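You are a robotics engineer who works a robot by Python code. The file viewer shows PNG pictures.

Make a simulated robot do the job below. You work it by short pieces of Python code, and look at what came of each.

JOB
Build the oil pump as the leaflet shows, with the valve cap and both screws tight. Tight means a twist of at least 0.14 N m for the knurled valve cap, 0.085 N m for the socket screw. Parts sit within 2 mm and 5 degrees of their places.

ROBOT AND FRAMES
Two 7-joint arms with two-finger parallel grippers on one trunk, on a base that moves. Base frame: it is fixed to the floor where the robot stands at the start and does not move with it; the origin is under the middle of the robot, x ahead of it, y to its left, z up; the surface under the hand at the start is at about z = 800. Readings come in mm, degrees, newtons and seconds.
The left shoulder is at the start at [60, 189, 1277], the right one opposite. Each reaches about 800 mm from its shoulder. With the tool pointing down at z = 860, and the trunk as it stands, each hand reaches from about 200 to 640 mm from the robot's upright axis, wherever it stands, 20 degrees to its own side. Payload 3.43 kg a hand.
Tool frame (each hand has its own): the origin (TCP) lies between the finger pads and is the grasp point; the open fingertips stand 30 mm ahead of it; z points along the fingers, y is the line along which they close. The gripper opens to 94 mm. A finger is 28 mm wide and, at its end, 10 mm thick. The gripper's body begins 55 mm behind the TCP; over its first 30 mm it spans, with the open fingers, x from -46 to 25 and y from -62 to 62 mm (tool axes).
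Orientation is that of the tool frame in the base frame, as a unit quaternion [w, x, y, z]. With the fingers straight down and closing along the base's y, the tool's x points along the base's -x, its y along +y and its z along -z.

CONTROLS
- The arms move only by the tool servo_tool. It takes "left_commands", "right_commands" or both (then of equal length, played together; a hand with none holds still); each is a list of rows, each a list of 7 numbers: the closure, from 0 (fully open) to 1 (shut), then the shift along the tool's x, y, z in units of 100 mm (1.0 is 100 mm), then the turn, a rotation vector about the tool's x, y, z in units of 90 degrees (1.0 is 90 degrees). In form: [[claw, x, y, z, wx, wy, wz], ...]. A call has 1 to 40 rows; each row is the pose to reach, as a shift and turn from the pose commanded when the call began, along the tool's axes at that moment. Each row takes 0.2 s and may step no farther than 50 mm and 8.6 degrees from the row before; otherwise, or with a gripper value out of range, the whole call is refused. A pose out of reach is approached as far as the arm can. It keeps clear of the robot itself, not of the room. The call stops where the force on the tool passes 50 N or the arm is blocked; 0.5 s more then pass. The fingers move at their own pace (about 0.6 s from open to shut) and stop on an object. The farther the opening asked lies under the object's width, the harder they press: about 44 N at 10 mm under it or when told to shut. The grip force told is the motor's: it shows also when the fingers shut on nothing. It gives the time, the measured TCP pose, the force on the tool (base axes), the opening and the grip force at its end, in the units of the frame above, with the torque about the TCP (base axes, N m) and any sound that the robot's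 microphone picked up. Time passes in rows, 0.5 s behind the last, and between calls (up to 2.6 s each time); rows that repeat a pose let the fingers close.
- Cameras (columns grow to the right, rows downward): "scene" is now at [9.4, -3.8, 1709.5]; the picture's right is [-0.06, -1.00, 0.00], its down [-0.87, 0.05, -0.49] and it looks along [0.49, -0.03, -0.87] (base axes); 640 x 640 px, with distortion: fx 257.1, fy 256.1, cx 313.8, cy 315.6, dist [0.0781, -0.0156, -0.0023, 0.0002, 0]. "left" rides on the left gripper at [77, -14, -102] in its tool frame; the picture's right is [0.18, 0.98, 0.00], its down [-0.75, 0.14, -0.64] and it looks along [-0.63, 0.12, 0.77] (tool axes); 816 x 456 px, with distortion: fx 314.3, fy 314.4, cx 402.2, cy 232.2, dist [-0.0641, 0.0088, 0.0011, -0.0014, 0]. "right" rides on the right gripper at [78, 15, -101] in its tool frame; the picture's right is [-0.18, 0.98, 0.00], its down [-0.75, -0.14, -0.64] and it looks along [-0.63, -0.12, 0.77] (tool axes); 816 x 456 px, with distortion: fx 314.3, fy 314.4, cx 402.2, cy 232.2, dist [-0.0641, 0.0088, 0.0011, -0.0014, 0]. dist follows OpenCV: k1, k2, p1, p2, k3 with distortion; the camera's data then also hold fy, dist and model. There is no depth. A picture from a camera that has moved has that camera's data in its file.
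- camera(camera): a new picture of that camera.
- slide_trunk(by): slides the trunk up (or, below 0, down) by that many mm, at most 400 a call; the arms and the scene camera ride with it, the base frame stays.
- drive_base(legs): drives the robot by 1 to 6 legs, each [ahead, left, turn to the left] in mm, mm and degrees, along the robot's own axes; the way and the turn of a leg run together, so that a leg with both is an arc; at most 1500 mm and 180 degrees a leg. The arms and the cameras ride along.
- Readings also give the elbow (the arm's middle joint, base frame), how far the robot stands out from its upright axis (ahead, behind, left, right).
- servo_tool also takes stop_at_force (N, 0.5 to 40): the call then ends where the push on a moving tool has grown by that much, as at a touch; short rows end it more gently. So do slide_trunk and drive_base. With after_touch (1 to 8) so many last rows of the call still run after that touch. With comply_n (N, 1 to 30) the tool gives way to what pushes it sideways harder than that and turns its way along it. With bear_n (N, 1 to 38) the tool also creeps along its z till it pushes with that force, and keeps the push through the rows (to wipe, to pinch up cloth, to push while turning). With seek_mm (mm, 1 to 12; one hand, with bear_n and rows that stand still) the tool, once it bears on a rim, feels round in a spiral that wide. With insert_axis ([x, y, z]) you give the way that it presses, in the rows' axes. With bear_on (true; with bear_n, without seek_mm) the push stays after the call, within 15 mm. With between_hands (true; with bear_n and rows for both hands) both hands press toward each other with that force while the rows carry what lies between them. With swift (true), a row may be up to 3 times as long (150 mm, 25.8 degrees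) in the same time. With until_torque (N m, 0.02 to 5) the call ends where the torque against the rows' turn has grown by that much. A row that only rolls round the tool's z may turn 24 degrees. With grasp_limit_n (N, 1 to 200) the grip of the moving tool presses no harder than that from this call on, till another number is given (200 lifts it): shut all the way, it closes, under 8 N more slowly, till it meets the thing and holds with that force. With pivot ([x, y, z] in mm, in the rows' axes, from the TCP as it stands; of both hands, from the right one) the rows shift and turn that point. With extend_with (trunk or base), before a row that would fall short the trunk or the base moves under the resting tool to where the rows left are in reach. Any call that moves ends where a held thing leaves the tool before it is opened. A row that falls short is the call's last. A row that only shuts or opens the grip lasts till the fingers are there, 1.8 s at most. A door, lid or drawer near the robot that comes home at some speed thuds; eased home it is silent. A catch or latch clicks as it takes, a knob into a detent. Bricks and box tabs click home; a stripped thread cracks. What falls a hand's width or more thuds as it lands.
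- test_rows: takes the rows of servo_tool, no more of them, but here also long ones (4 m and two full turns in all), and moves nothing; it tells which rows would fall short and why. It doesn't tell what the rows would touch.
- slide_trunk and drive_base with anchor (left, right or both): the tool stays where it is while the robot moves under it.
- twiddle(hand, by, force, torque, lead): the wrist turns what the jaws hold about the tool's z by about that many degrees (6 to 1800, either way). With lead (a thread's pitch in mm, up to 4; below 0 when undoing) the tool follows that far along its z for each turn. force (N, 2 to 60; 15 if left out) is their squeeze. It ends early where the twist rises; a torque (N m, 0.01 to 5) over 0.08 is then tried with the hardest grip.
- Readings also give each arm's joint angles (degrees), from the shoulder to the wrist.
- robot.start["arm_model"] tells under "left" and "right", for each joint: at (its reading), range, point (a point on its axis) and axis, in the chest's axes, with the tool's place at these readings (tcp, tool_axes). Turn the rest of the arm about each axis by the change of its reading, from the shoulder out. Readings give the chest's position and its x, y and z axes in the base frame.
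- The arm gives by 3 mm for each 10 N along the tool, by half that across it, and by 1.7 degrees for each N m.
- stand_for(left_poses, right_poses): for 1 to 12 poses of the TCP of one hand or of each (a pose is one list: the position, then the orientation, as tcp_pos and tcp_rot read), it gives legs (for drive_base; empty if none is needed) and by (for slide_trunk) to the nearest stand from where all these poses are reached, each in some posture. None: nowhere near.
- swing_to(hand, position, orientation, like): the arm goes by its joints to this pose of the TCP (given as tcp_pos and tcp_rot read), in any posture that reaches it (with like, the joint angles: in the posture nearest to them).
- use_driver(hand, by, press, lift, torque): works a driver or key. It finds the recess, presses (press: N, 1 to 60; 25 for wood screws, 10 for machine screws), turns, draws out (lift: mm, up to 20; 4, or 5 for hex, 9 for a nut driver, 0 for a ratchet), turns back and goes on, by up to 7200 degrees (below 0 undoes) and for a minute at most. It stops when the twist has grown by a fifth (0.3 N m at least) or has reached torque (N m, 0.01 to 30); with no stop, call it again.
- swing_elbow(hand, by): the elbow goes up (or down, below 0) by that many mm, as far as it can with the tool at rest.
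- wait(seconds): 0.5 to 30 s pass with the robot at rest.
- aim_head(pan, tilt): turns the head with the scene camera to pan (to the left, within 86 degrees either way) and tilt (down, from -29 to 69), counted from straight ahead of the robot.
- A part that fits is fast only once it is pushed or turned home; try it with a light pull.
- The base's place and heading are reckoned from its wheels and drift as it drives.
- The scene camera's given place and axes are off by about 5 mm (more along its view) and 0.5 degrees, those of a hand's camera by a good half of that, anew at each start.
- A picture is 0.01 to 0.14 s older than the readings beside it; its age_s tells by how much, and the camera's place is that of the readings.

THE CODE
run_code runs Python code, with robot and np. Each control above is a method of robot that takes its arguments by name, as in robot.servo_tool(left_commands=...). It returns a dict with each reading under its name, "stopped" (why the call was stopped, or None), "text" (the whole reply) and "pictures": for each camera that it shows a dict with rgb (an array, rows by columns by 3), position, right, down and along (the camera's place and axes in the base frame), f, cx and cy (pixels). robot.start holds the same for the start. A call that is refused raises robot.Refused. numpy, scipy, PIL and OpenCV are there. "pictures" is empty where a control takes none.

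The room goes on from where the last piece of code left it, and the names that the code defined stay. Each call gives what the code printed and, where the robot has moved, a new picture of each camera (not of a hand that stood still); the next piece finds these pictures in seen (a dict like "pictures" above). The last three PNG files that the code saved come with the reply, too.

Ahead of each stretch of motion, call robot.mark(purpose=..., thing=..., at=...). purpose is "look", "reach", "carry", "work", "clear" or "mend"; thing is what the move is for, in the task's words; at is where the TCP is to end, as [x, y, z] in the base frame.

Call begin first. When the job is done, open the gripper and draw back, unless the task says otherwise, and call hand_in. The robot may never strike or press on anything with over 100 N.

Request:
begin()

```text
The code runs in /workdir/runs/start0.
time: 0.0
left_tcp_pos: [385.7, 151.3, 1151.7]
left_tcp_rot: [0.0, 0.0, 1.0, 0.0]
left_ft_force: [0.6, 0.3, 0.0]
left_moment: [0.05, -0.01, 0.02]
left_grip_width: 93.7
left_grip_force: 0.2
left_joint angles: [-6.6, 11.8, 16.7, 115.3, 0.1, 36.1, 6.6]
left_elbow: [197.6, 172.7, 1554.5]
right_tcp_pos: [312.6, -163.1, 1110.3]
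right_tcp_rot: [0.0, 0.001, 1.0, 0.0]
right_ft_force: [0.0, 0.1, 0.6]
right_moment: [0.01, 0.04, 0.03]
right_grip_width: 94.1
right_grip_force: 0.0
right_joint angles: [-6.2, -0.2, 32.1, 125.0, 0.0, 23.1, 6.2]
right_elbow: [171.0, -175.6, 1552.3]
trunk travel left (down, up): [-849.0, 141.0]
robot x, y, heading: [0.6, -3.6, 0.1]
stands out: [432.0, 230.0, 261.0, 261.0]
chest position: [1.0, 0.9, 1276.5]
chest axes: [[1.0, 0.0, -0.0011], [0.0, 1.0, 0.0], [0.0011, 0.0, 1.0]]
head pan, tilt: [-3.2, 60.5]
at 0 s; pictures: scene, right, left
```

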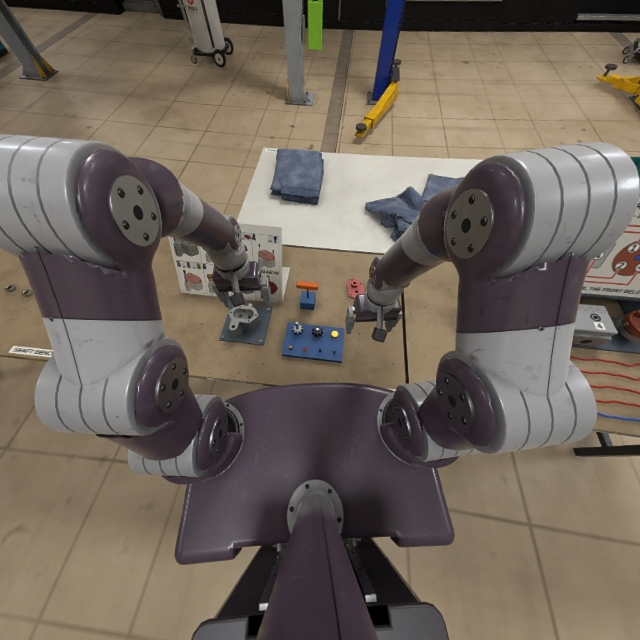

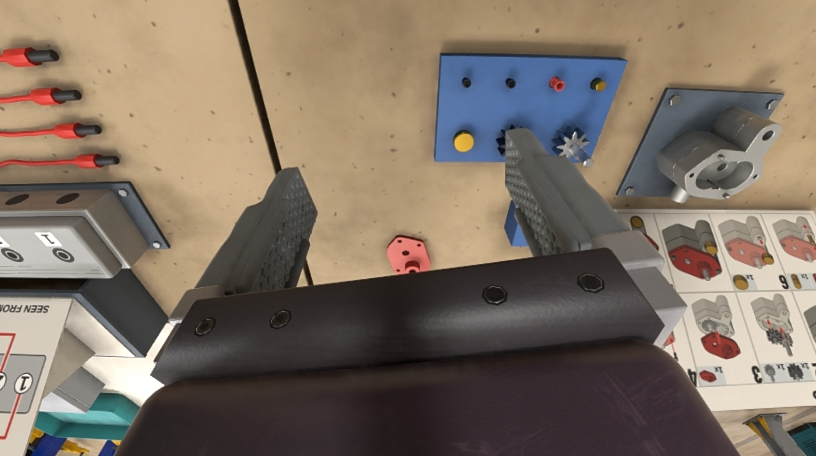

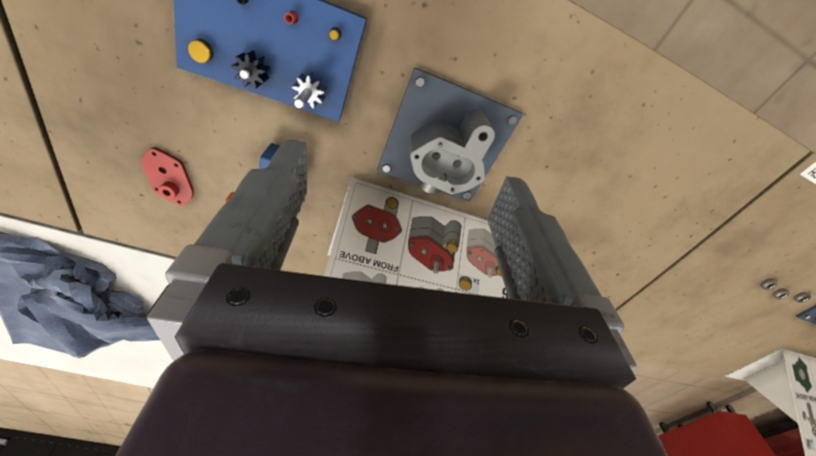

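```python
from PIL import Image
import cv2
print(robot.start.keys())
P=robot.start['pictures']
for k,v in P.items():
    print(k,{a:(b if a!='rgb' else b.shape) for a,b in v.items()})
def crop(p,box,s,name,rot=0):
    im=Image.fromarray(p['rgb'] if isinstance(p,dict) else p).crop(box)
    im=im.resize((int(im.width*s),int(im.height*s)),Image.BICUBIC)
    if rot: im=im.rotate(rot,expand=True)
    im.save(name)
crop(P['scene'],(160,210,420,380),5,'a.png')
crop(P['right'],(600,190,816,430),5,'b.png',180)
crop(P['left'],(300,50,540,310),4,'c.png',180)
print(robot.start['arm_model'])
```

```text
dict_keys(['stopped', 'text', 'time', 'left_tcp_pos', 'left_tcp_rot', 'left_ft_force', 'left_moment', 'left_grip_width', 'left_grip_force', 'left_joint angles', 'left_elbow', 'right_tcp_pos', 'right_tcp_rot', 'right_ft_force', 'right_moment', 'right_grip_width', 'right_grip_force', 'right_joint angles', 'right_elbow', 'trunk travel left (down, up)', 'robot x, y, heading', 'stands out', 'chest position', 'chest axes', 'head pan, tilt', 'pictures', 'arm_model'])
scene {'position': array([   9.4,   -3.8, 1709.5]), 'right': array([-0.0562, -0.9984,  0.    ]), 'down': array([-0.8699,  0.049 , -0.4908]), 'along': array([ 0.49  , -0.0276, -0.8713]), 'f': 257.1, 'cx': 313.8, 'cy': 315.6, 'fy': 256.1, 'dist': array([ 0.0781, -0.0156, -0.0023,  0.0002,  0.    ]), 'model': 'radial', 'age_s': 0.019, 'rgb': (640, 640, 3)}
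right {'position': array([ 232. , -147.5, 1213.9]), 'right': array([ 0.1832,  0.983 , -0.    ]), 'down': array([ 0.7537, -0.1405,  0.642 ]), 'along': array([ 0.6311, -0.1177, -0.7667]), 'f': 314.3, 'cx': 402.2, 'cy': 232.2, 'fy': 314.4, 'dist': array([-0.0641,  0.0088,  0.0011, -0.0014,  0.    ]), 'model': 'radial', 'age_s': 0.044, 'rgb': (456, 816, 3)}
left {'position': array([ 309.1,  137.9, 1254.7]), 'right': array([-0.1837,  0.9829, -0.0017]), 'down': array([0.7537, 0.142 , 0.6418]), 'along': array([ 0.6311,  0.1165, -0.7669]), 'f': 314.3, 'cx': 402.2, 'cy': 232.2, 'fy': 314.4, 'dist': array([-0.0641,  0.0088,  0.0011, -0.0014,  0.    ]), 'model': 'radial', 'age_s': 0.049, 'rgb': (456, 816, 3)}
{'left': {'at': [-6.63, 11.78, 16.73, 115.3, 0.05, 36.12, 6.57], 'range': [[-129.0, 129.0], [-18.0, 155.0], [-26.0, 95.0], [2.0, 147.0], [-164.0, 164.0], [-115.0, 55.0], [-172.0, 172.0]], 'point': [[58.8, 188.9, -99.5], [58.7, 188.9, 0.5], [90.7, 185.1, 155.9], [196.1, 172.9, 279.0], [274.7, 163.7, 229.7], [382.8, 151.2, 81.3], [382.9, 151.1, 11.3]], 'axis': [[-0.0011, 0.0, 1.0], [0.1155, 0.9933, 0.0001], [0.1155, 0.9933, 0.0001], [0.1155, 0.9933, 0.0001], [-0.5873, 0.0682, 0.8065], [0.1147, 0.9934, -0.0005], [-0.0021, 0.0007, 1.0]], 'slides': [False, False, False, False, False, False, False], 'tcp': [383.2, 151.0, -123.7], 'tool_axes': [[-1.0, 0.0002, -0.0021], [0.0002, 1.0, -0.0007], [0.0021, -0.0007, -1.0]]}, 'right': {'at': [-6.16, -0.17, 32.07, 125.02, -0.03, 23.08, 6.18], 'range': [[-129.0, 129.0], [-18.0, 155.0], [-26.0, 95.0], [2.0, 147.0], [-164.0, 164.0], [-115.0, 55.0], [-172.0, 172.0]], 'point': [[58.8, -188.8, -99.5], [58.7, -188.8, 0.5], [58.0, -188.8, 159.2], [170.6, -176.7, 275.8], [236.1, -169.6, 209.9], [308.0, -161.9, 40.7], [308.1, -161.9, -29.3]], 'axis':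 [[0.0011, 0.0, -1.0], [-0.1072, 0.9942, -0.0001], [-0.1072, 0.9942, -0.0001], [-0.1072, 0.9942, -0.0001], [0.3908, 0.042, -0.9195], [-0.1077, 0.9942, -0.0003], [0.0011, -0.0002, -1.0]], 'slides': [False, False, False, False, False, False, False], 'tcp': [308.2, -161.9, -164.3], 'tool_axes': [[-1.0, -0.0001, -0.0011], [-0.0001, 1.0, -0.0002], [0.0011, -0.0002, -1.0]]}}
at 0 s; pictures: a.png, b.png, c.png
```

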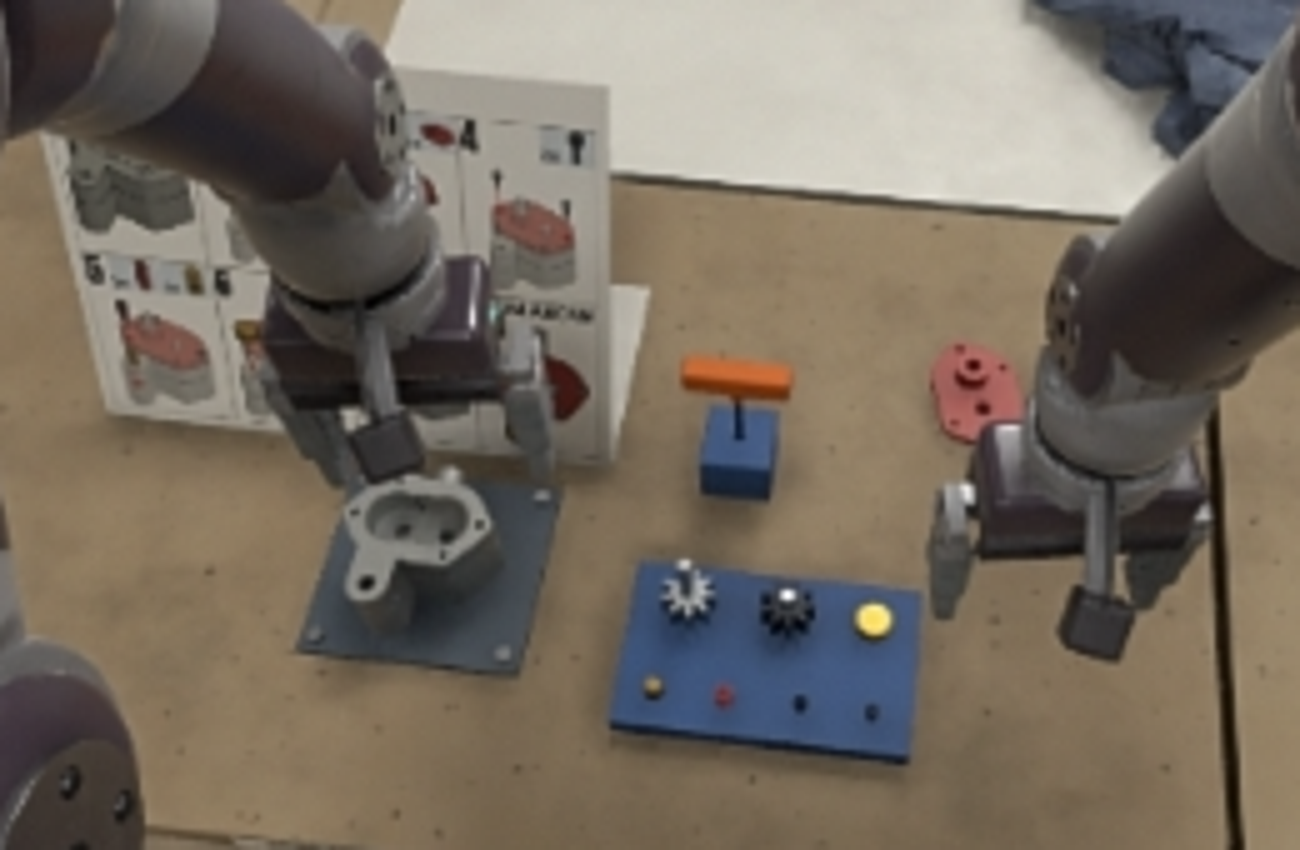

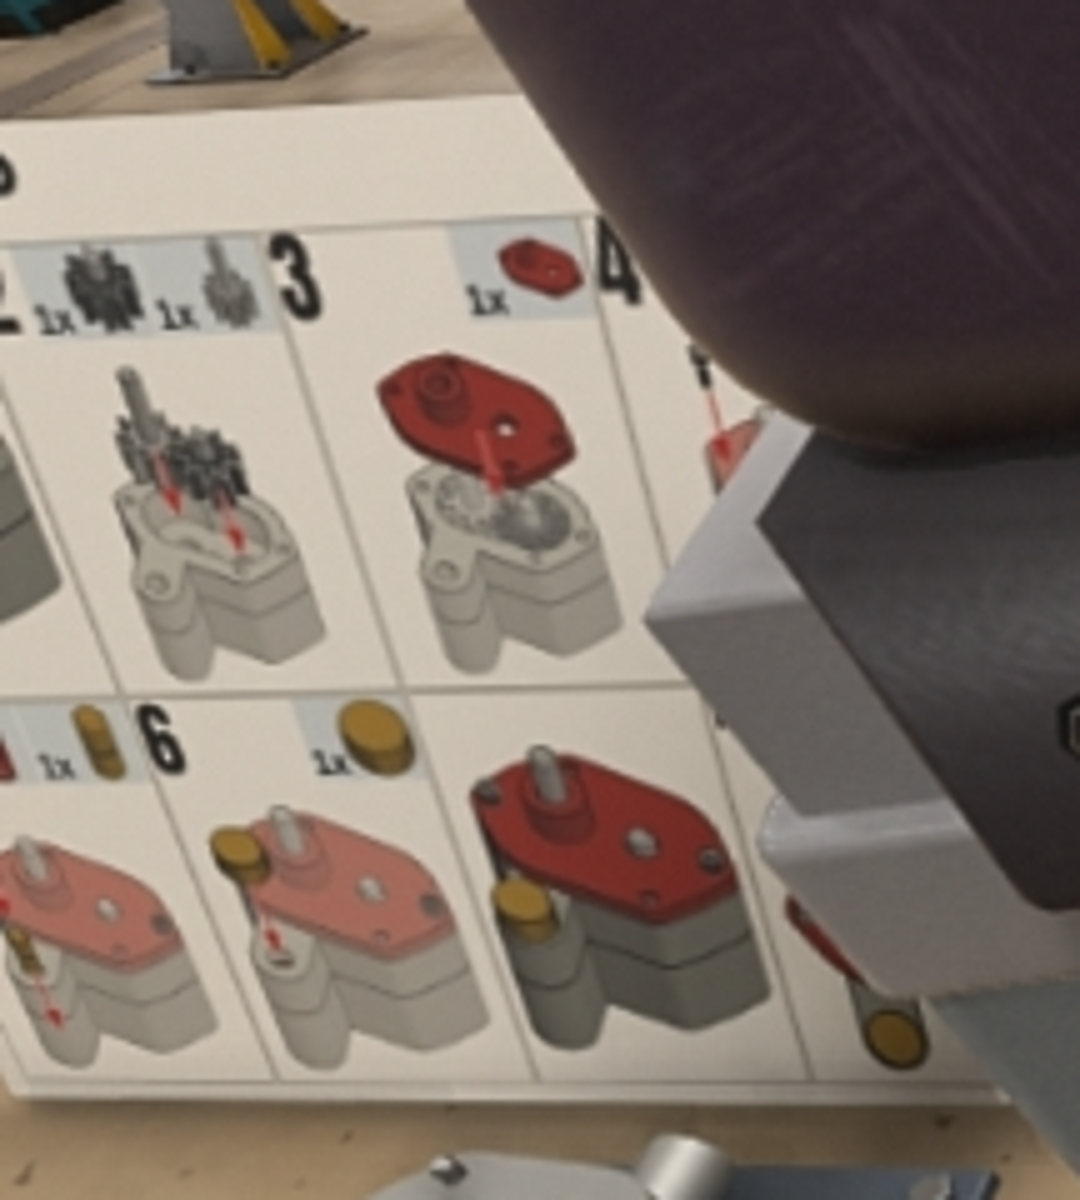

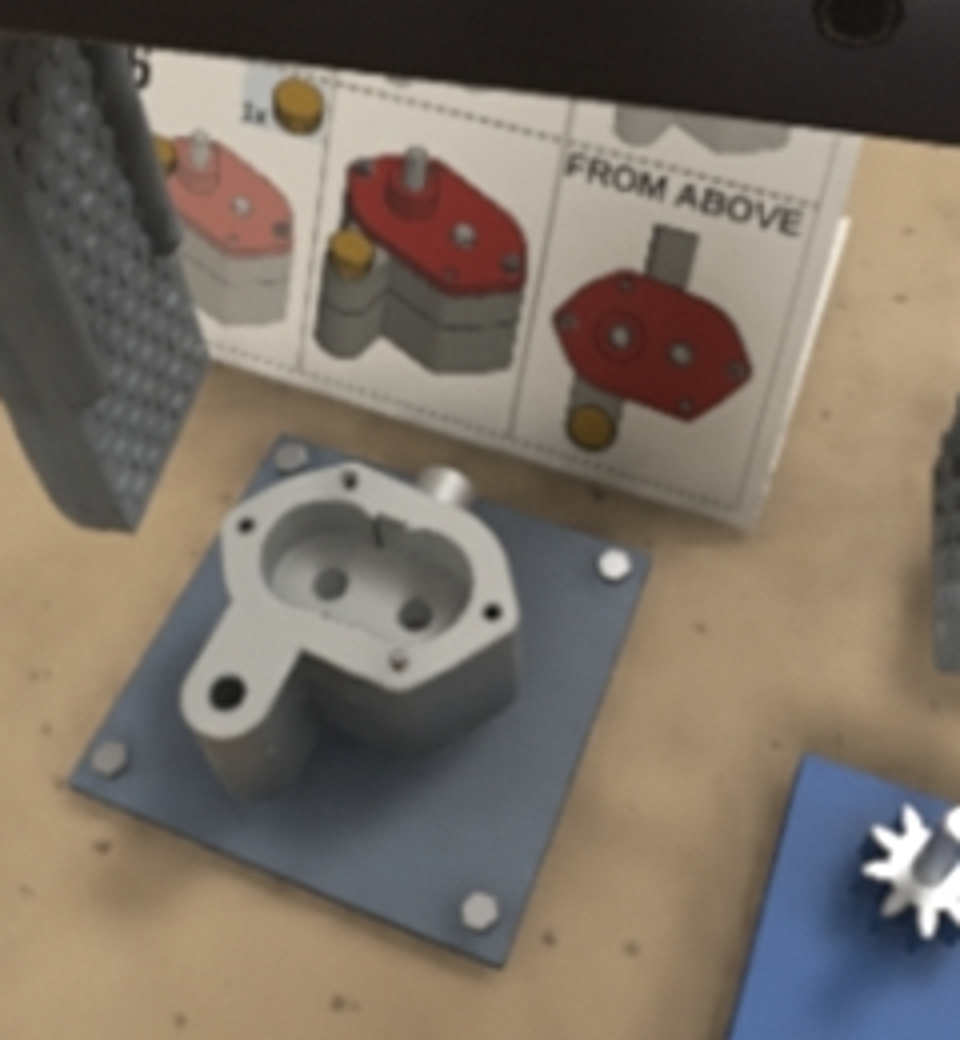

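```python
from scipy.spatial.transform import Rotation as Rot, Slerp
def KD(p): return np.array([[p['f'],0,p['cx']],[0,p.get('fy',p['f']),p['cy']],[0,0,1.]]),np.array(p['dist'],float)
def Rc(p):
    M=np.stack([p['right'],p['down'],p['along']],1)
    u,s,vt=np.linalg.svd(M); return u@vt
def ray(p,uv):
    K,D=KD(p)
    n=cv2.undistortPointsIter(np.array([[uv]],float),K,D,None,None,(cv2.TERM_CRITERIA_COUNT|cv2.TERM_CRITERIA_EPS,50,1e-9))[0,0]
    d=Rc(p)@np.array([n[0],n[1],1.]); return np.array(p['position'],float),d/np.linalg.norm(d)
def onz(p,uv,z):
    o,d=ray(p,uv); return o+d*(z-o[2])/d[2]
def proj(p,X):
    K,D=KD(p); X=np.atleast_2d(np.array(X,float))
    Xc=(X-p['position'])@Rc(p)
    r=cv2.projectPoints(Xc,np.zeros(3),np.zeros(3),K,D)[0][:,0]
    return r if len(r)>1 else r[0]
def tri(obs):
    A=np.zeros((3,3));b=np.zeros(3);rs=[ray(p,uv) for p,uv in obs]
    for o,d in rs:
        M=np.eye(3)-np.outer(d,d);A+=M;b+=M@o
    X=np.linalg.solve(A,b)
    return X,[round(float(np.linalg.norm(np.cross(X-o,d))),2) for o,d in rs]
np.set_printoptions(precision=2,suppress=True,linewidth=150)
from PIL import ImageDraw
def gcrop(p,box,s,name,step=10,pts=None):
    im=Image.fromarray(p['rgb']).crop(box)
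    im=im.resize((int(im.width*s),int(im.height*s)),Image.BICUBIC)
    d=ImageDraw.Draw(im)
    for x in range((box[0]//step+1)*step,box[2],step):
        X=(x-box[0]+.5)*s; d.line([(X,0),(X,8)],fill=(0,255,0)); d.text((X-8,9),str(x),fill=(0,255,0))
    for y in range((box[1]//step+1)*step,box[3],step):
        Y=(y-box[1]+.5)*s; d.line([(0,Y),(8,Y)],fill=(0,255,0)); d.text((10,Y-5),str(y),fill=(0,255,0))
    if pts is not None:
        for u,v in np.atleast_2d(pts):
            X=(u-box[0]+.5)*s;Y=(v-box[1]+.5)*s
            d.ellipse([X-1.2,Y-1.2,X+1.2,Y+1.2],fill=(0,255,0))
    im.save(name)
def avgpic(cam,n=6):
    ps=[robot.camera(camera=cam)['pictures'][cam] for i in range(n)]
    p=dict(ps[0]); p['rgb']=np.clip(np.mean([q['rgb'].astype(float) for q in ps],0)+.5,0,255).astype(np.uint8)
    return p
S0=avgpic('scene');R0=avgpic('right');L0=avgpic('left')
print(np.abs(S0['rgb'].astype(int)-P['scene']['rgb']).mean(),S0['position'],R0['position'],L0['position'])
gcrop(R0,(425,40,635,180),6,'a.png')
gcrop(L0,(130,0,380,220),5,'b.png')
gcrop(R0,(610,80,800,215),6,'c.png')
```

```text
0.62194091796875 [   9.4   -3.8 1709.5] [ 232.  -147.5 1213.9] [ 309.1  137.9 1254.7]
at 0 s; pictures: a.png, b.png, c.png
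```

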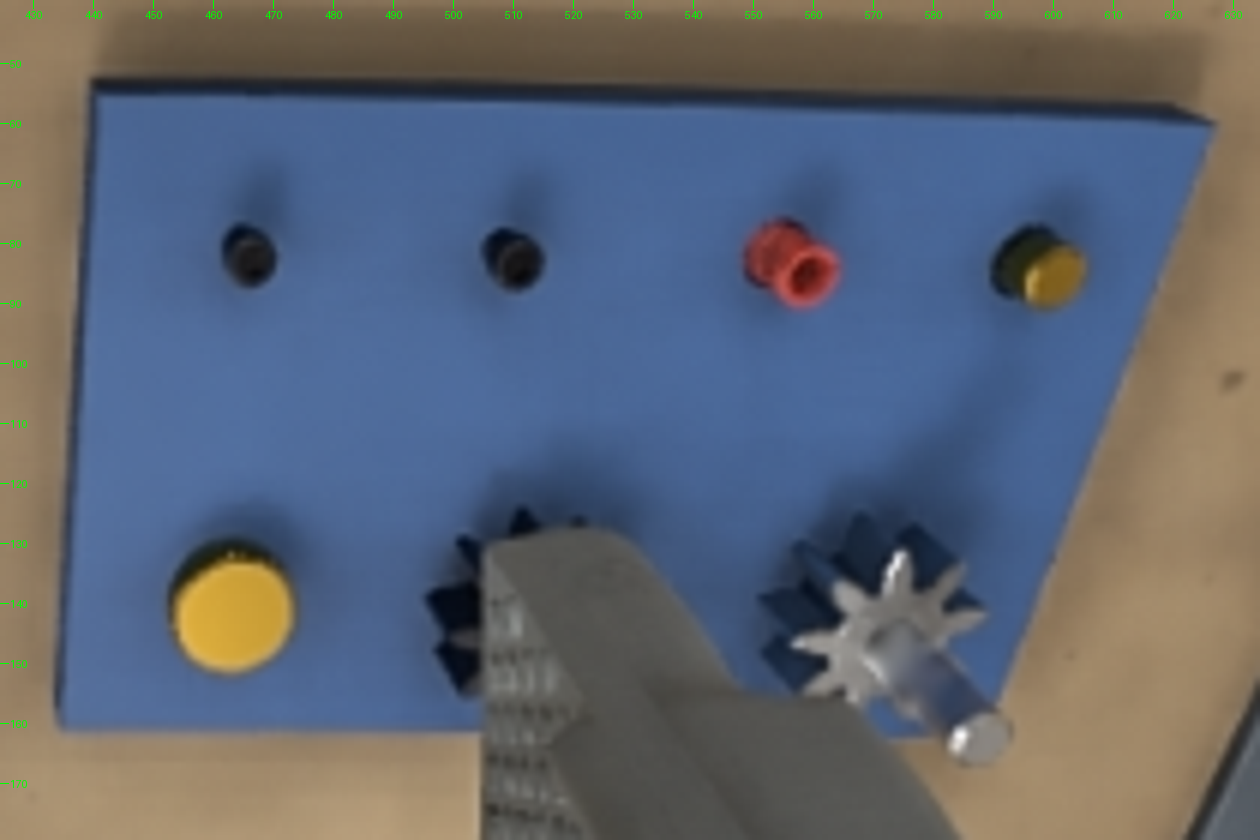

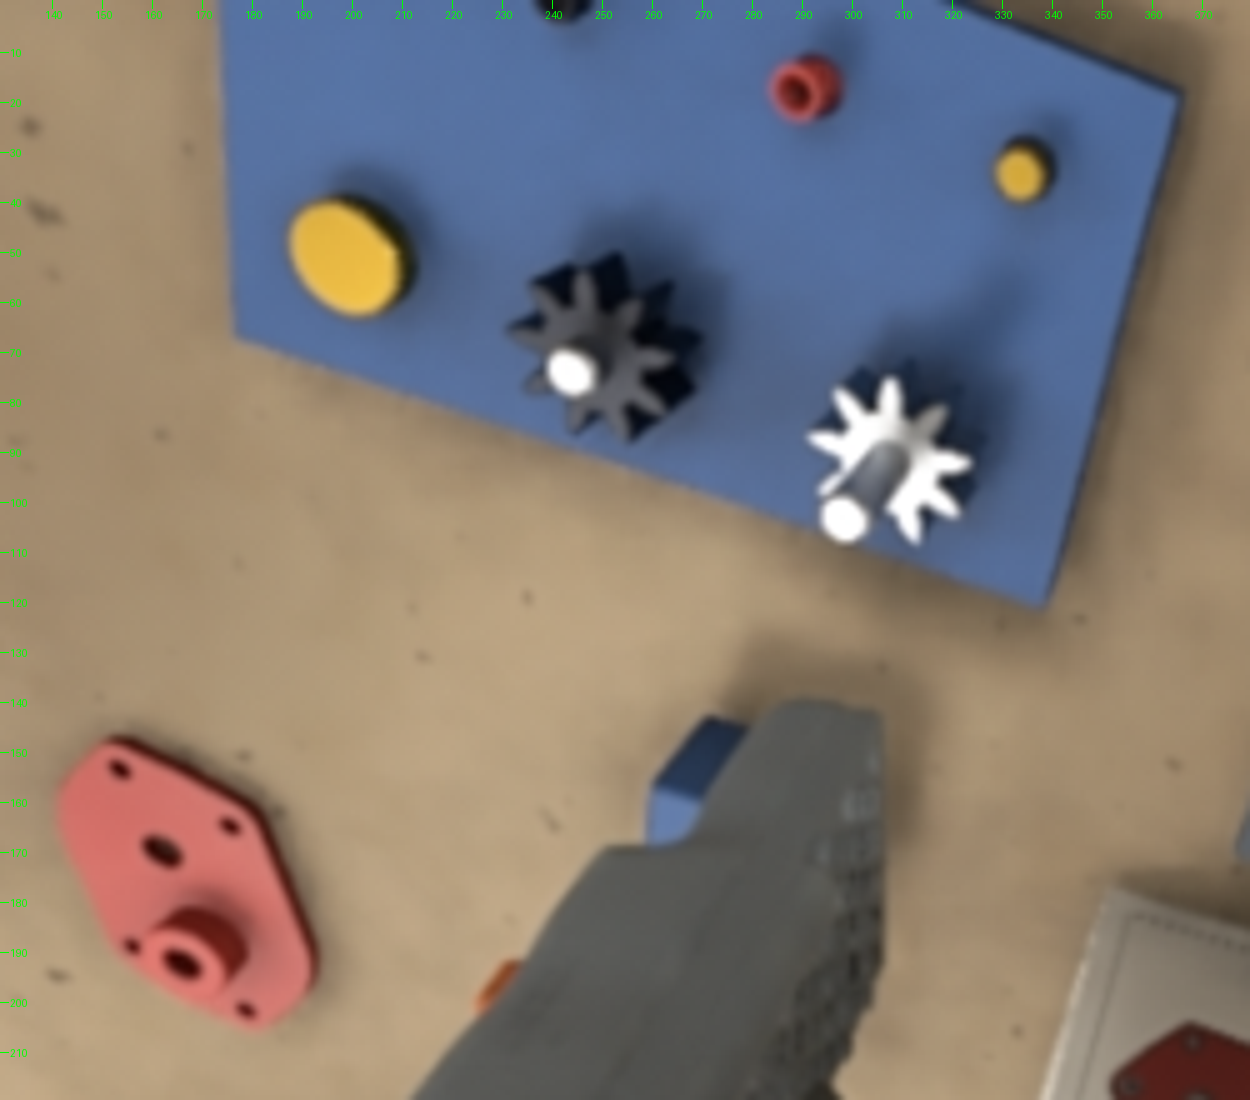

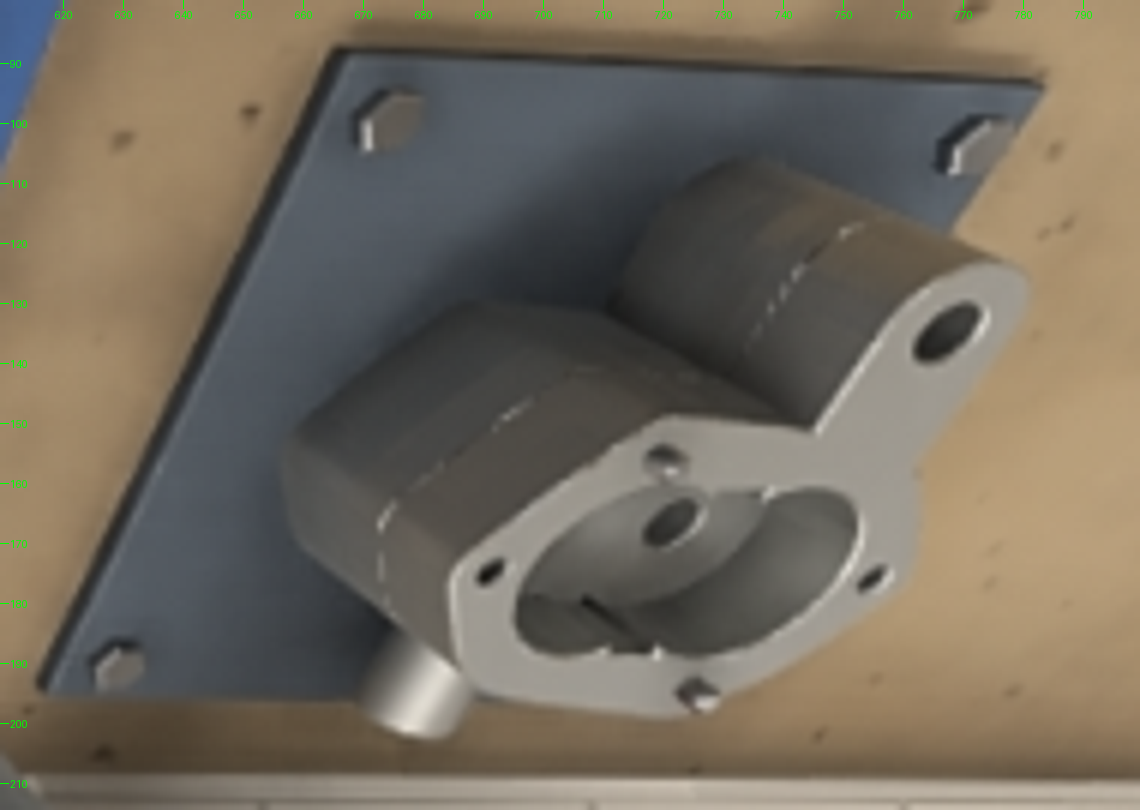

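```python
gcrop(L0,(370,60,530,210),7,'a.png')
gcrop(S0,(210,265,380,370),8,'b.png')
gcrop(R0,(375,220,445,285),12,'c.png')
```

```text
at 0 s; pictures: a.png, b.png, c.png
```

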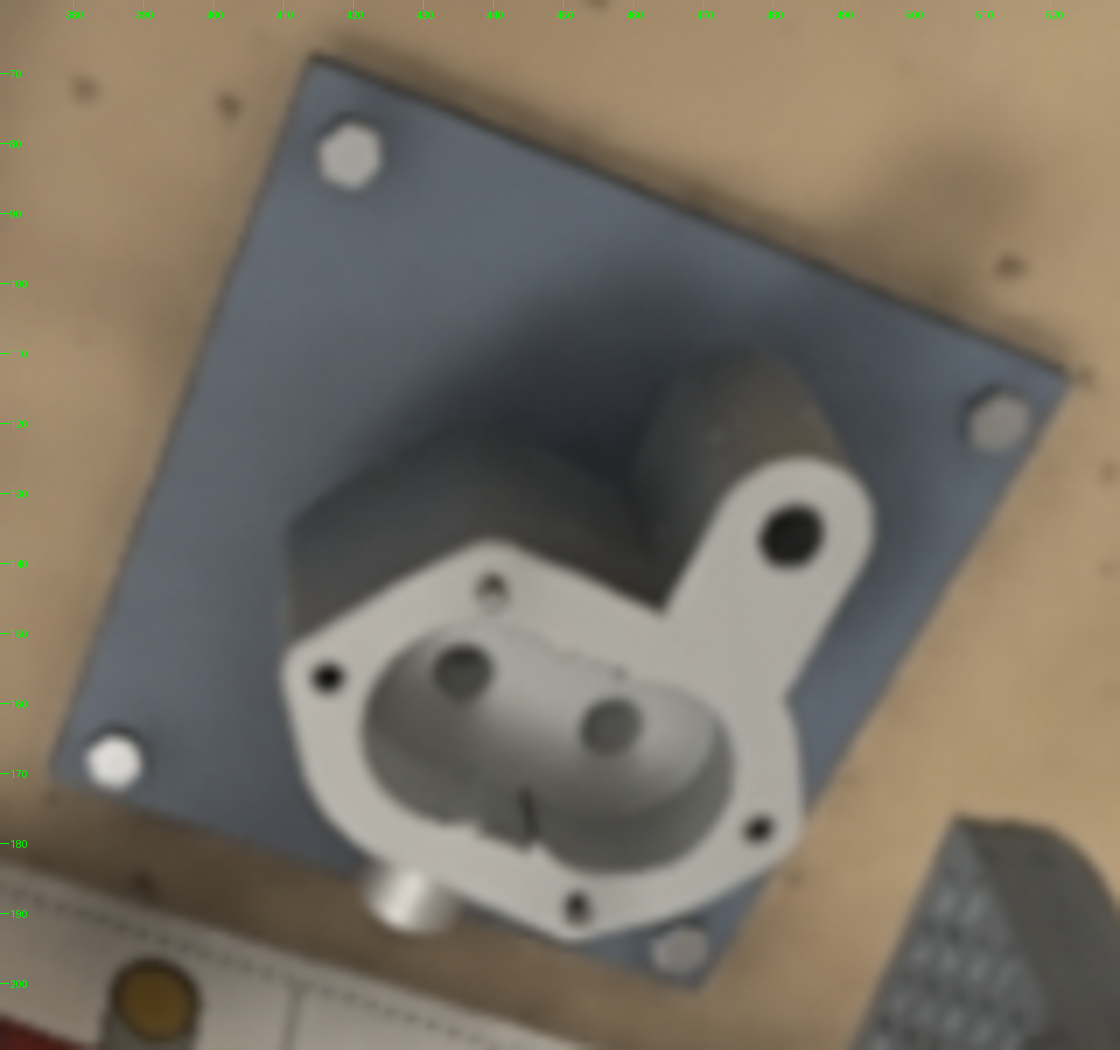

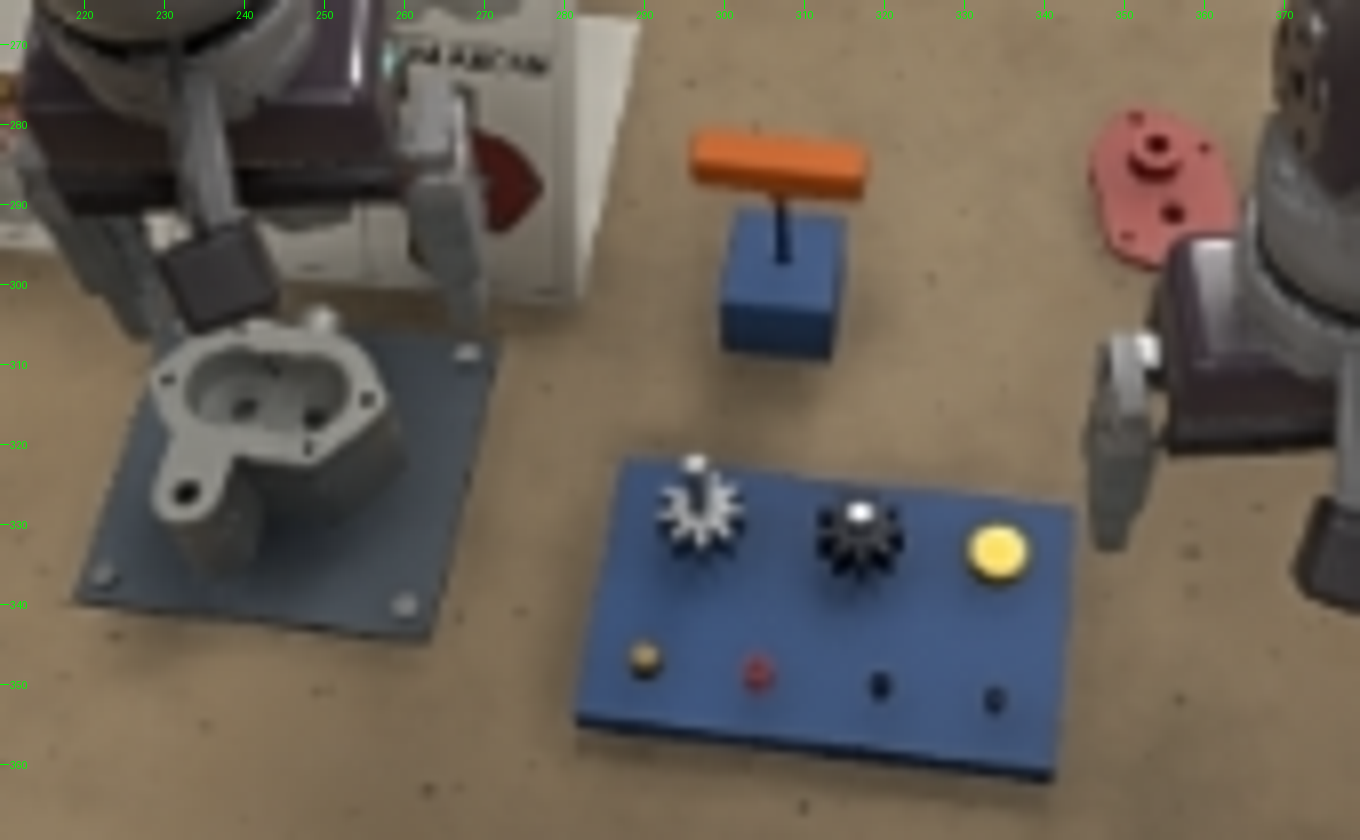

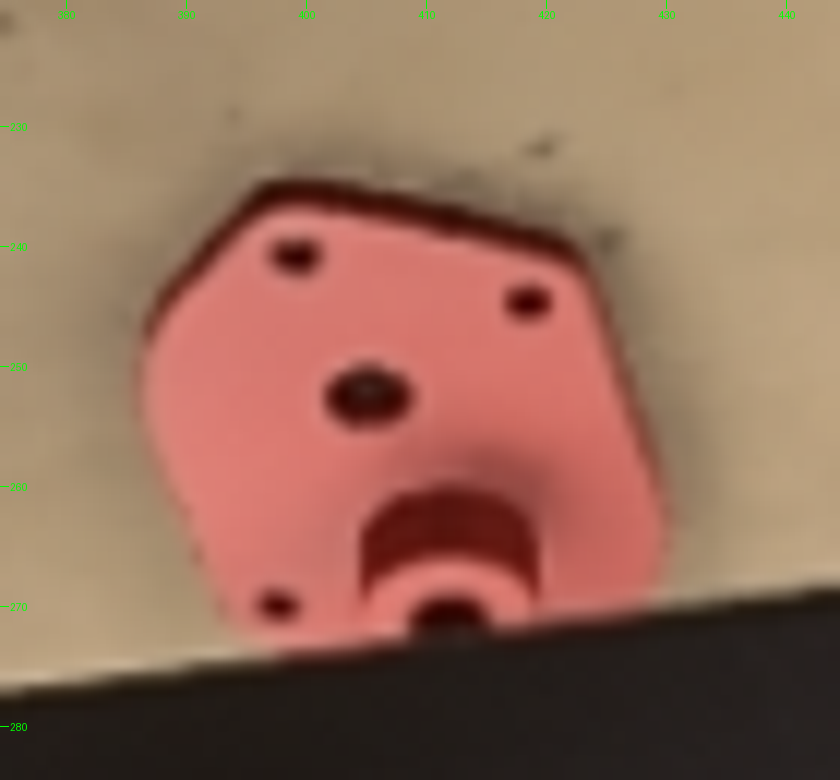

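```python
def uv(box,s,X,Y): return (box[0]+X/s-.5,box[1]+Y/s-.5)
Ra=lambda X,Y:(R0,uv((425,40),6,X,Y)); Rb=lambda X,Y:(R0,uv((610,80),6,X,Y)); Rcv=lambda X,Y:(R0,uv((375,220),12,X,Y))
La=lambda X,Y:(L0,uv((130,0),5,X,Y)); Lb=lambda X,Y:(L0,uv((370,60),7,X,Y)); Sa=lambda X,Y:(S0,uv((210,265),8,X,Y))
F={
'valve':[Rb(948,332),Lb(792,536),Sa(186,492)],
'scrR':[Rb(490,572),Lb(328,677),Sa(367,399)],
'scrL':[Rb(873,578),Lb(758,828),Sa(168,380)],
'dowN':[Rb(667,462),Lb(492,592),Sa(308,447)],
'dowF':[Rb(700,696),Lb(578,910)],
'boreL':[Rb(673,522),Lb(611,726),Sa(244,407)],
'bolt1':[Rb(396,121),Lb(350,156),Sa(404,605)],
'bolt2':[Rb(122,667),Lb(114,762),Sa(467,352)],
'bolt3':[Rb(981,146),Lb(998,422),Sa(104,573)],
'cap':[Ra(234,615),La(345,258),Sa(998,551)],
'spring':[Ra(808,274),La(795,91),Sa(757,672)],
'plunger':[Ra(1056,276),La(1021,175),Sa(644,657)],
'drivetop':[Ra(980,739),La(844,520),Sa(695,463)],
'idlertop':[La(570,372),Sa(859,511)],
'traycornNL':[Ra(1215,123),La(1182,95),Sa(577,712)],
'traycornFR':[Ra(60,730),La(235,336),Sa(1073,508)],
'cov_scrN':[Rcv(296,256),La(120,769)],
'cov_dow1':[Rcv(528,302),La(230,825),Sa(1128,236)],
'cov_idl':[Rcv(368,396),La(162,851),Sa(1173,213)],
'cov_dow2':[Rcv(278,605),La(132,945),Sa(1204,147)],
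'cov_boss':[Rcv(449,620),La(182,964),Sa(1157,144)],
'cov_scrF':[La(246,1011),Sa(1136,118)],
'screw1':[Ra(253,262),Sa(995,698)],
'screw2':[Ra(519,264),Sa(880,684)],
}
for k,o in F.items():
    print(k,*tri(o[:2]),'|',*(tri(o) if len(o)>2 else ''))
```

```text
valve [447.31 269.39 867.83] [2.0, 2.0] | [447.97 266.52 872.01] [4.63, 1.05, 4.89]
scrR [492.11 191.51 866.87] [1.69, 1.69] | [493.19 189.4  869.96] [4.44, 1.5, 5.5]
scrL [506.97 282.88 869.01] [1.69, 1.69] | [507.73 280.59 872.1 ] [4.18, 1.03, 4.85]
dowN [467.46 217.25 870.73] [1.95, 1.95] | [467.64 214.17 874.65] [4.27, 1.83, 4.72]
dowF [530.8  251.55 872.63] [1.26, 1.26] |
boreL [502.49 254.41 843.98] [1.95, 1.95] | [503.57 251.75 848.09] [5.19, 1.5, 6.3]
bolt1 [411.39 180.94 809.54] [2.54, 2.54] | [412.19 178.25 814.72] [5.22, 1.62, 5.05]
bolt2 [548.94 156.34 809.19] [1.79, 1.79] | [550.68 154.4  811.99] [5.07, 1.79, 6.64]
bolt3 [436.4  322.91 809.38] [2.14, 2.14] | [436.64 318.5  815.52] [4.94, 1.33, 4.92]
cap [419.45 -99.95 821.27] [2.28, 2.28] | [ 421.17 -101.66  822.64] [4.89, 1.23, 5.44]
spring [363.83  15.8  828.98] [2.79, 2.79] | [364.48  14.2  831.19] [4.29, 2.2, 3.62]
plunger [373.11  67.75 825.26] [2.78, 2.78] | [374.07  65.71 829.18] [4.99, 2.18, 4.72]
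drivetop [443.8   39.83 879.65] [2.55, 2.55] | [445.18  37.99 881.73] [5.1, 1.48, 5.39]
idlertop [436.19 -38.26 845.93] [3.06, 3.06] |
traycornNL [351.75 102.28 811.74] [2.36, 2.36] | [352.77  98.73 818.  ] [5.05, 3.47, 6.03]
traycornFR [ 447.29 -141.    807.87] [2.02, 2.02] | [ 449.24 -142.6   808.39] [4.47, 0.68, 4.92]
cov_scrN [ 595.73 -220.89  795.65] [0.61, 0.61] |
cov_dow1 [ 610.58 -188.42  796.39] [0.69, 0.69] | [ 616.2  -191.92  793.25] [4.24, 2.32, 5.9]
cov_idl [ 625.44 -215.38  795.89] [0.48, 0.48] | [ 630.78 -218.7   792.75] [3.51, 2.19, 4.94]
cov_dow2 [ 667.14 -237.5   796.52] [0.02, 0.02] | [ 673.61 -241.48  792.56] [3.29, 2.69, 4.85]
cov_boss [ 659.61 -208.85  812.11] [0.4, 0.4] | [ 665.61 -212.37  808.62] [3.5, 2.22, 4.75]
cov_scrF [ 701.5  -211.24  786.9 ] [2.89, 2.89] |
screw1 [336.5  -94.28 854.66] [2.81, 2.81] |
screw2 [348.04 -44.32 847.1 ] [3.51, 3.51] |
at 0 s; pictures: none, as the robot has not moved
```

```python
for px in [(190,376),(280,385),(410,398),(20,357),(600,429),(639,434)]: print(px,onz(S0,px,797))
for px in [(575,451),(639,450),(608,447)]: print('foot',px,onz(S0,px,20))
for px in [(181,292),(281,303),(289,268)]: print('leaflet',px,onz(S0,px,800))
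print('keyblock',onz(S0,uv((210,265),8,722,352),797),onz(S0,uv((210,265),8,831,360),797))
def qdown(yaw):
    R=Rot.from_euler('z',yaw,degrees=True)*Rot.from_quat([0,1,0,0])
    q=R.as_quat(); return [q[3],q[0],q[1],q[2]]
poses=[[660,-209,835]+qdown(0),[502,252,910]+qdown(80),[507,283,1020]+qdown(40),[507,283,900]+qdown(0),[340,-95,845]+qdown(0),[447,269,900]+qdown(30),[570,-10,1000]+qdown(0)]
print(robot.stand_for(right_poses=poses)['text'])
gcrop(S0,(0,330,640,640),2,'a.png',step=50)
```

```text
(190, 376) [300.92 418.14 797.  ]
(280, 385) [248.3  101.82 797.  ]
(410, 398) [ 181.28 -341.12  797.  ]
(20, 357) [ 410.71 1005.98  797.  ]
(600, 429) [  68.72 -889.66  797.  ]
(639, 434) [  51.36 -992.75  797.  ]
foot (575, 451) [   14.67 -1447.48    20.  ]
foot (639, 450) [    9.39 -1782.27    20.  ]
foot (608, 447) [   28.84 -1630.98    20.  ]
leaflet (181, 292) [665.31 517.09 800.  ]
leaflet (281, 303) [588.96 100.52 800.  ]
leaflet (289, 268) [774.22  65.26 800.  ]
keyblock [559.63  23.43 797.  ] [551.66 -32.58 797.  ]
legs: [[225.0, 150.0, 0.0], [0.0, 0.0, 15.0]]
by: 0.0
at 0 s; pictures: scene, a.png
```

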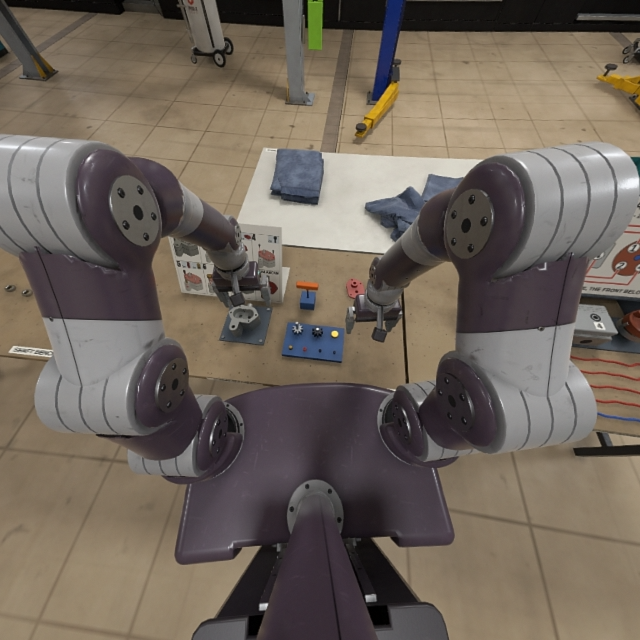

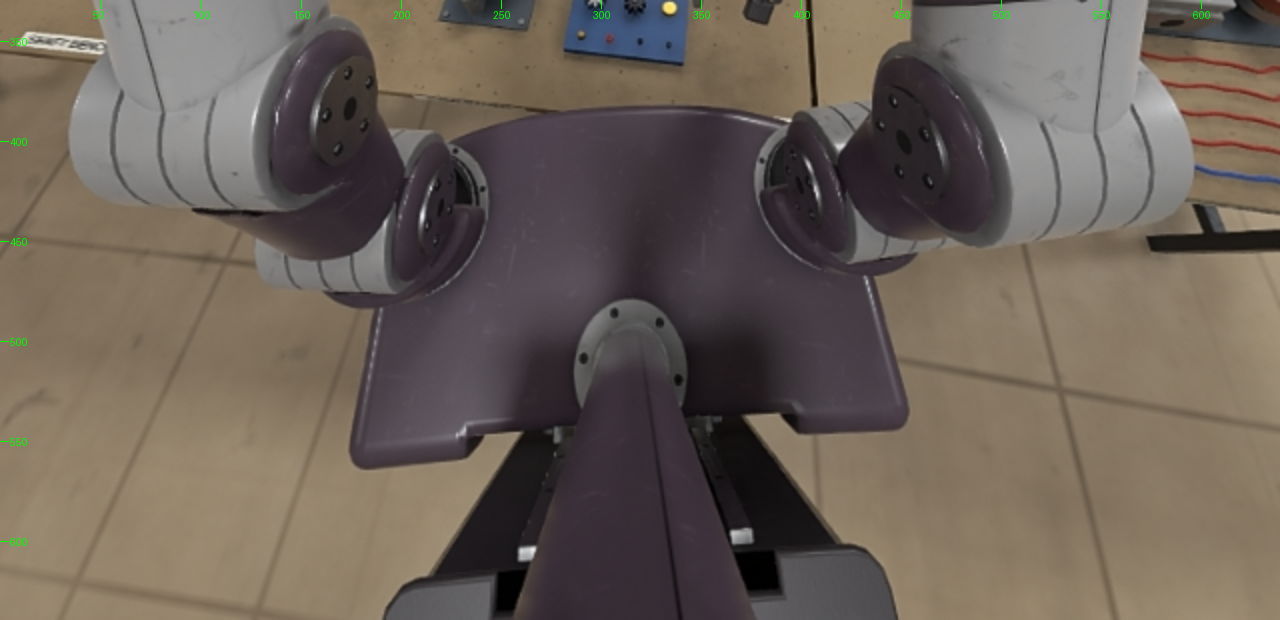

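```python
from scipy.optimize import least_squares
AM=robot.start['arm_model']
def fk(hand,q,chest=None):
    m=AM[hand];T=np.eye(4)
    for i in range(7):
        a=np.array(m['axis'][i]);a/=np.linalg.norm(a);p=np.array(m['point'][i])
        R=Rot.from_rotvec(a*np.radians(q[i]-m['at'][i])).as_matrix()
        A=np.eye(4);A[:3,:3]=R;A[:3,3]=p-R@p;T=T@A
    E=np.eye(4);E[:3,:3]=np.array(m['tool_axes']).T;E[:3,3]=m['tcp']
    T=T@E
    return T if chest is None else chest@T
def Rq(q): return Rot.from_quat([q[1],q[2],q[3],q[0]])
def chestT(x,y,h,z=1276.5):
    T=np.eye(4);T[:3,:3]=Rot.from_euler('z',h,degrees=True).as_matrix();T[:3,3]=[x,y,z];return T
def ik(hand,pos,R,chest):
    rg=np.array(AM[hand]['range']);q0=np.array(AM[hand]['at'])
    def f(q):
        T=fk(hand,q,chest)
        return np.r_[T[:3,3]-pos,200*(Rot.from_matrix(T[:3,:3])*R.inv()).as_rotvec(),0.002*(q-q0)]
    r=least_squares(f,q0,bounds=(rg[:,0]+3,rg[:,1]-3))
    return r.x,np.linalg.norm(r.fun[:6])
for p in poses:
    print(p[:3],robot.stand_for(right_poses=[p])['text'].replace('\n',' '),'| L',robot.stand_for(left_poses=[p])['text'].replace('\n',' '))
for c in [(100,100,0),(110,130,0),(60,100,15)]:
    print(c)
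    for p in poses: print('  ',p[:3],*ik('right',np.array(p[:3]),Rq(p[3:]),chestT(*c)))
```

```text
[660, -209, 835] legs: [[150.0, 0.0, 0.0]] by: -100.0 | L legs: [[150.0, 0.0, 0.0], [0.0, 0.0, -60.0]] by: 0.0
[502, 252, 910] legs: [[225.0, 75.0, 0.0]] by: 0.0 | L legs: [] by: 0.0
[507, 283, 1020] legs: [[75.0, 225.0, 0.0]] by: 0.0 | L legs: [] by: 0.0
[507, 283, 900] legs: [[150.0, 225.0, 0.0]] by: 0.0 | L legs: [] by: -100.0
[340, -95, 845] legs: [] by: 0.0 | L legs: [[0.0, 0.0, -15.0]] by: 0.0
[447, 269, 900] legs: [[150.0, 150.0, 0.0]] by: 0.0 | L legs: [] by: 0.0
[570, -10, 1000] legs: [[75.0, 0.0, 0.0]] by: 0.0 | L legs: [[150.0, 0.0, 0.0]] by: 0.0
(100, 100, 0)
   [660, -209, 835] [ 13.49  91.63   3.88  44.03  -0.02  40.52 -13.47] 0.0005150378150189227
   [502, 252, 910] [-44.81  67.43  15.32  64.59   0.08  32.71 -35.26] 0.00023757011282382558
   [507, 283, 1020] [-46.87  56.49  12.12  66.1    0.06  45.33   6.82] 0.0002421317915102867
   [507, 283, 900] [-46.88  75.25  10.2   56.27   0.07  38.33  46.82] 0.0003286525440377836
   [340, -95, 845] [  1.97  45.24  60.6   97.38   0.01 -23.16  -1.98] 0.0001220950174897672
   [447, 269, 900] [-51.15  64.4   19.02  69.37   0.11  27.26  21.06] 0.00019064404592612376
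   [570, -10, 1000] [-10.84  41.22  24.9   86.57   0.03  27.38  10.82] 0.00010382632417479372
(110, 130, 0)
   [660, -209, 835] [ 17.01  91.     4.37  44.76  -0.03  39.92 -16.99] 0.0004966146164310147
   [502, 252, 910] [-43.02  61.92  19.88  71.25   0.09  27.   -37.07] 0.00020012417376083584
   [507, 283, 1020] [-45.3   50.12  16.36  73.75   0.07  39.81   5.24] 0.0001824130706286359
   [507, 283, 900] [-45.31  68.63  15.47  64.25   0.08  31.7   45.23] 0.0002527641303921346
   [340, -95, 845] [ 11.96  44.91  61.73  97.58   0.03 -24.16 -11.99] 0.0001340929151801689
   [447, 269, 900] [-49.68  59.26  23.57  75.61   0.13  21.59  19.56] 0.0001542047560924523
   [570, -10, 1000] [-6.93 38.81 26.69 89.47  0.02 25.1   6.91] 8.919708096534797e-05
(60, 100, 15)
   [660, -209, 835] [ 31.02  91.22   4.2   44.5   -0.05  40.13 -15.98] 0.0005040845942411823
   [502, 252, 910] [-28.51  63.43  18.61  69.43   0.06  28.58 -36.55] 0.00021132769894388414
   [507, 283, 1020] [-30.73  51.86  15.2   71.66   0.05  41.33   5.69] 0.0001960165717745732
   [507, 283, 900] [-30.73  70.4   14.04  62.12   0.06  33.5   45.68] 0.0002656438711970168
   [340, -95, 845] [ 24.11  44.99  61.44  97.54   0.07 -23.92  -9.17] 0.00013894165128785672
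   [447, 269, 900] [-35.08  60.67  22.3   73.91   0.09  23.17  19.99] 0.00015855133225501806
   [570, -10, 1000] [ 6.96 39.5  26.18 88.64 -0.02 25.75  8.06] 9.311002498313039e-05
at 0 s; pictures: scene
```

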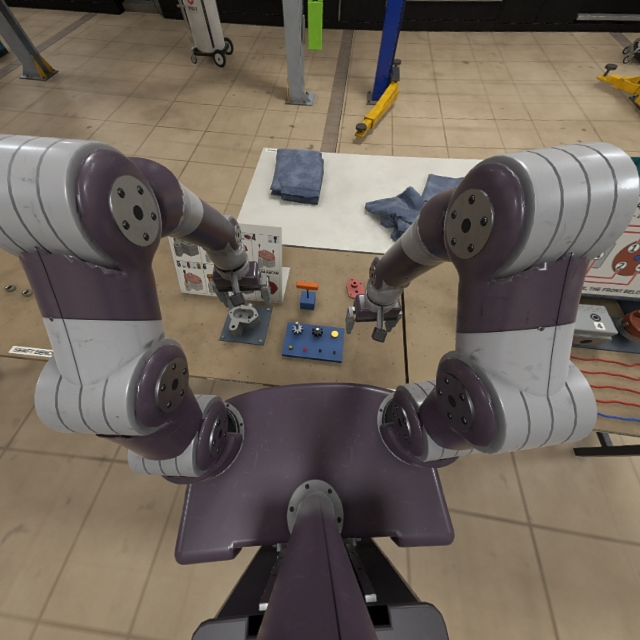

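```python
LOG=[]
ST=dict(robot.start)
def upd(r,show=True):
    for k,v in r.items():
        if k!='pictures': ST[k]=v
    LOG.append({k:v for k,v in r.items() if k!='pictures'})
    if show: print(r['text'])
    return r
robot.mark(purpose='reach',thing='dark idler gear',at=[511,236,1152])
r=upd(robot.drive_base(legs=[[125,85,0]]))
S1=avgpic('scene');R1=avgpic('right');L1=avgpic('left')
```

```text
time: 2.0
left_tcp_pos: [511.4, 235.8, 1151.5]
left_tcp_rot: [-0.001, 0.0, 1.0, -0.001]
left_ft_force: [-0.2, -0.3, -0.5]
left_moment: [-0.01, -0.02, 0.0]
left_grip_width: 93.7
left_grip_force: 0.0
left_joint angles: [-6.6, 11.7, 16.7, 115.3, 0.1, 36.2, 6.5]
left_elbow: [326.5, 257.0, 1555.7]
right_tcp_pos: [437.0, -76.2, 1112.4]
right_tcp_rot: [0.0, 0.001, 1.0, 0.0]
right_ft_force: [0.1, -0.8, 0.1]
right_moment: [-0.02, -0.02, -0.01]
right_grip_width: 94.1
right_grip_force: 0.0
right_joint angles: [-6.2, -0.2, 32.0, 125.1, 0.0, 23.2, 6.2]
right_elbow: [297.9, -89.9, 1552.7]
trunk travel left (down, up): [-849.0, 141.0]
robot x, y, heading: [127.3, 83.8, -0.1]
stands out: [432.0, 254.0, 262.0, 261.0]
chest position: [127.1, 85.3, 1276.9]
chest axes: [[1.0, 0.0007, -0.0013], [-0.0007, 1.0, -0.0002], [0.0013, 0.0002, 1.0]]
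head pan, tilt: [-3.2, 60.5]
at 2 s; pictures: scene, right, left
```

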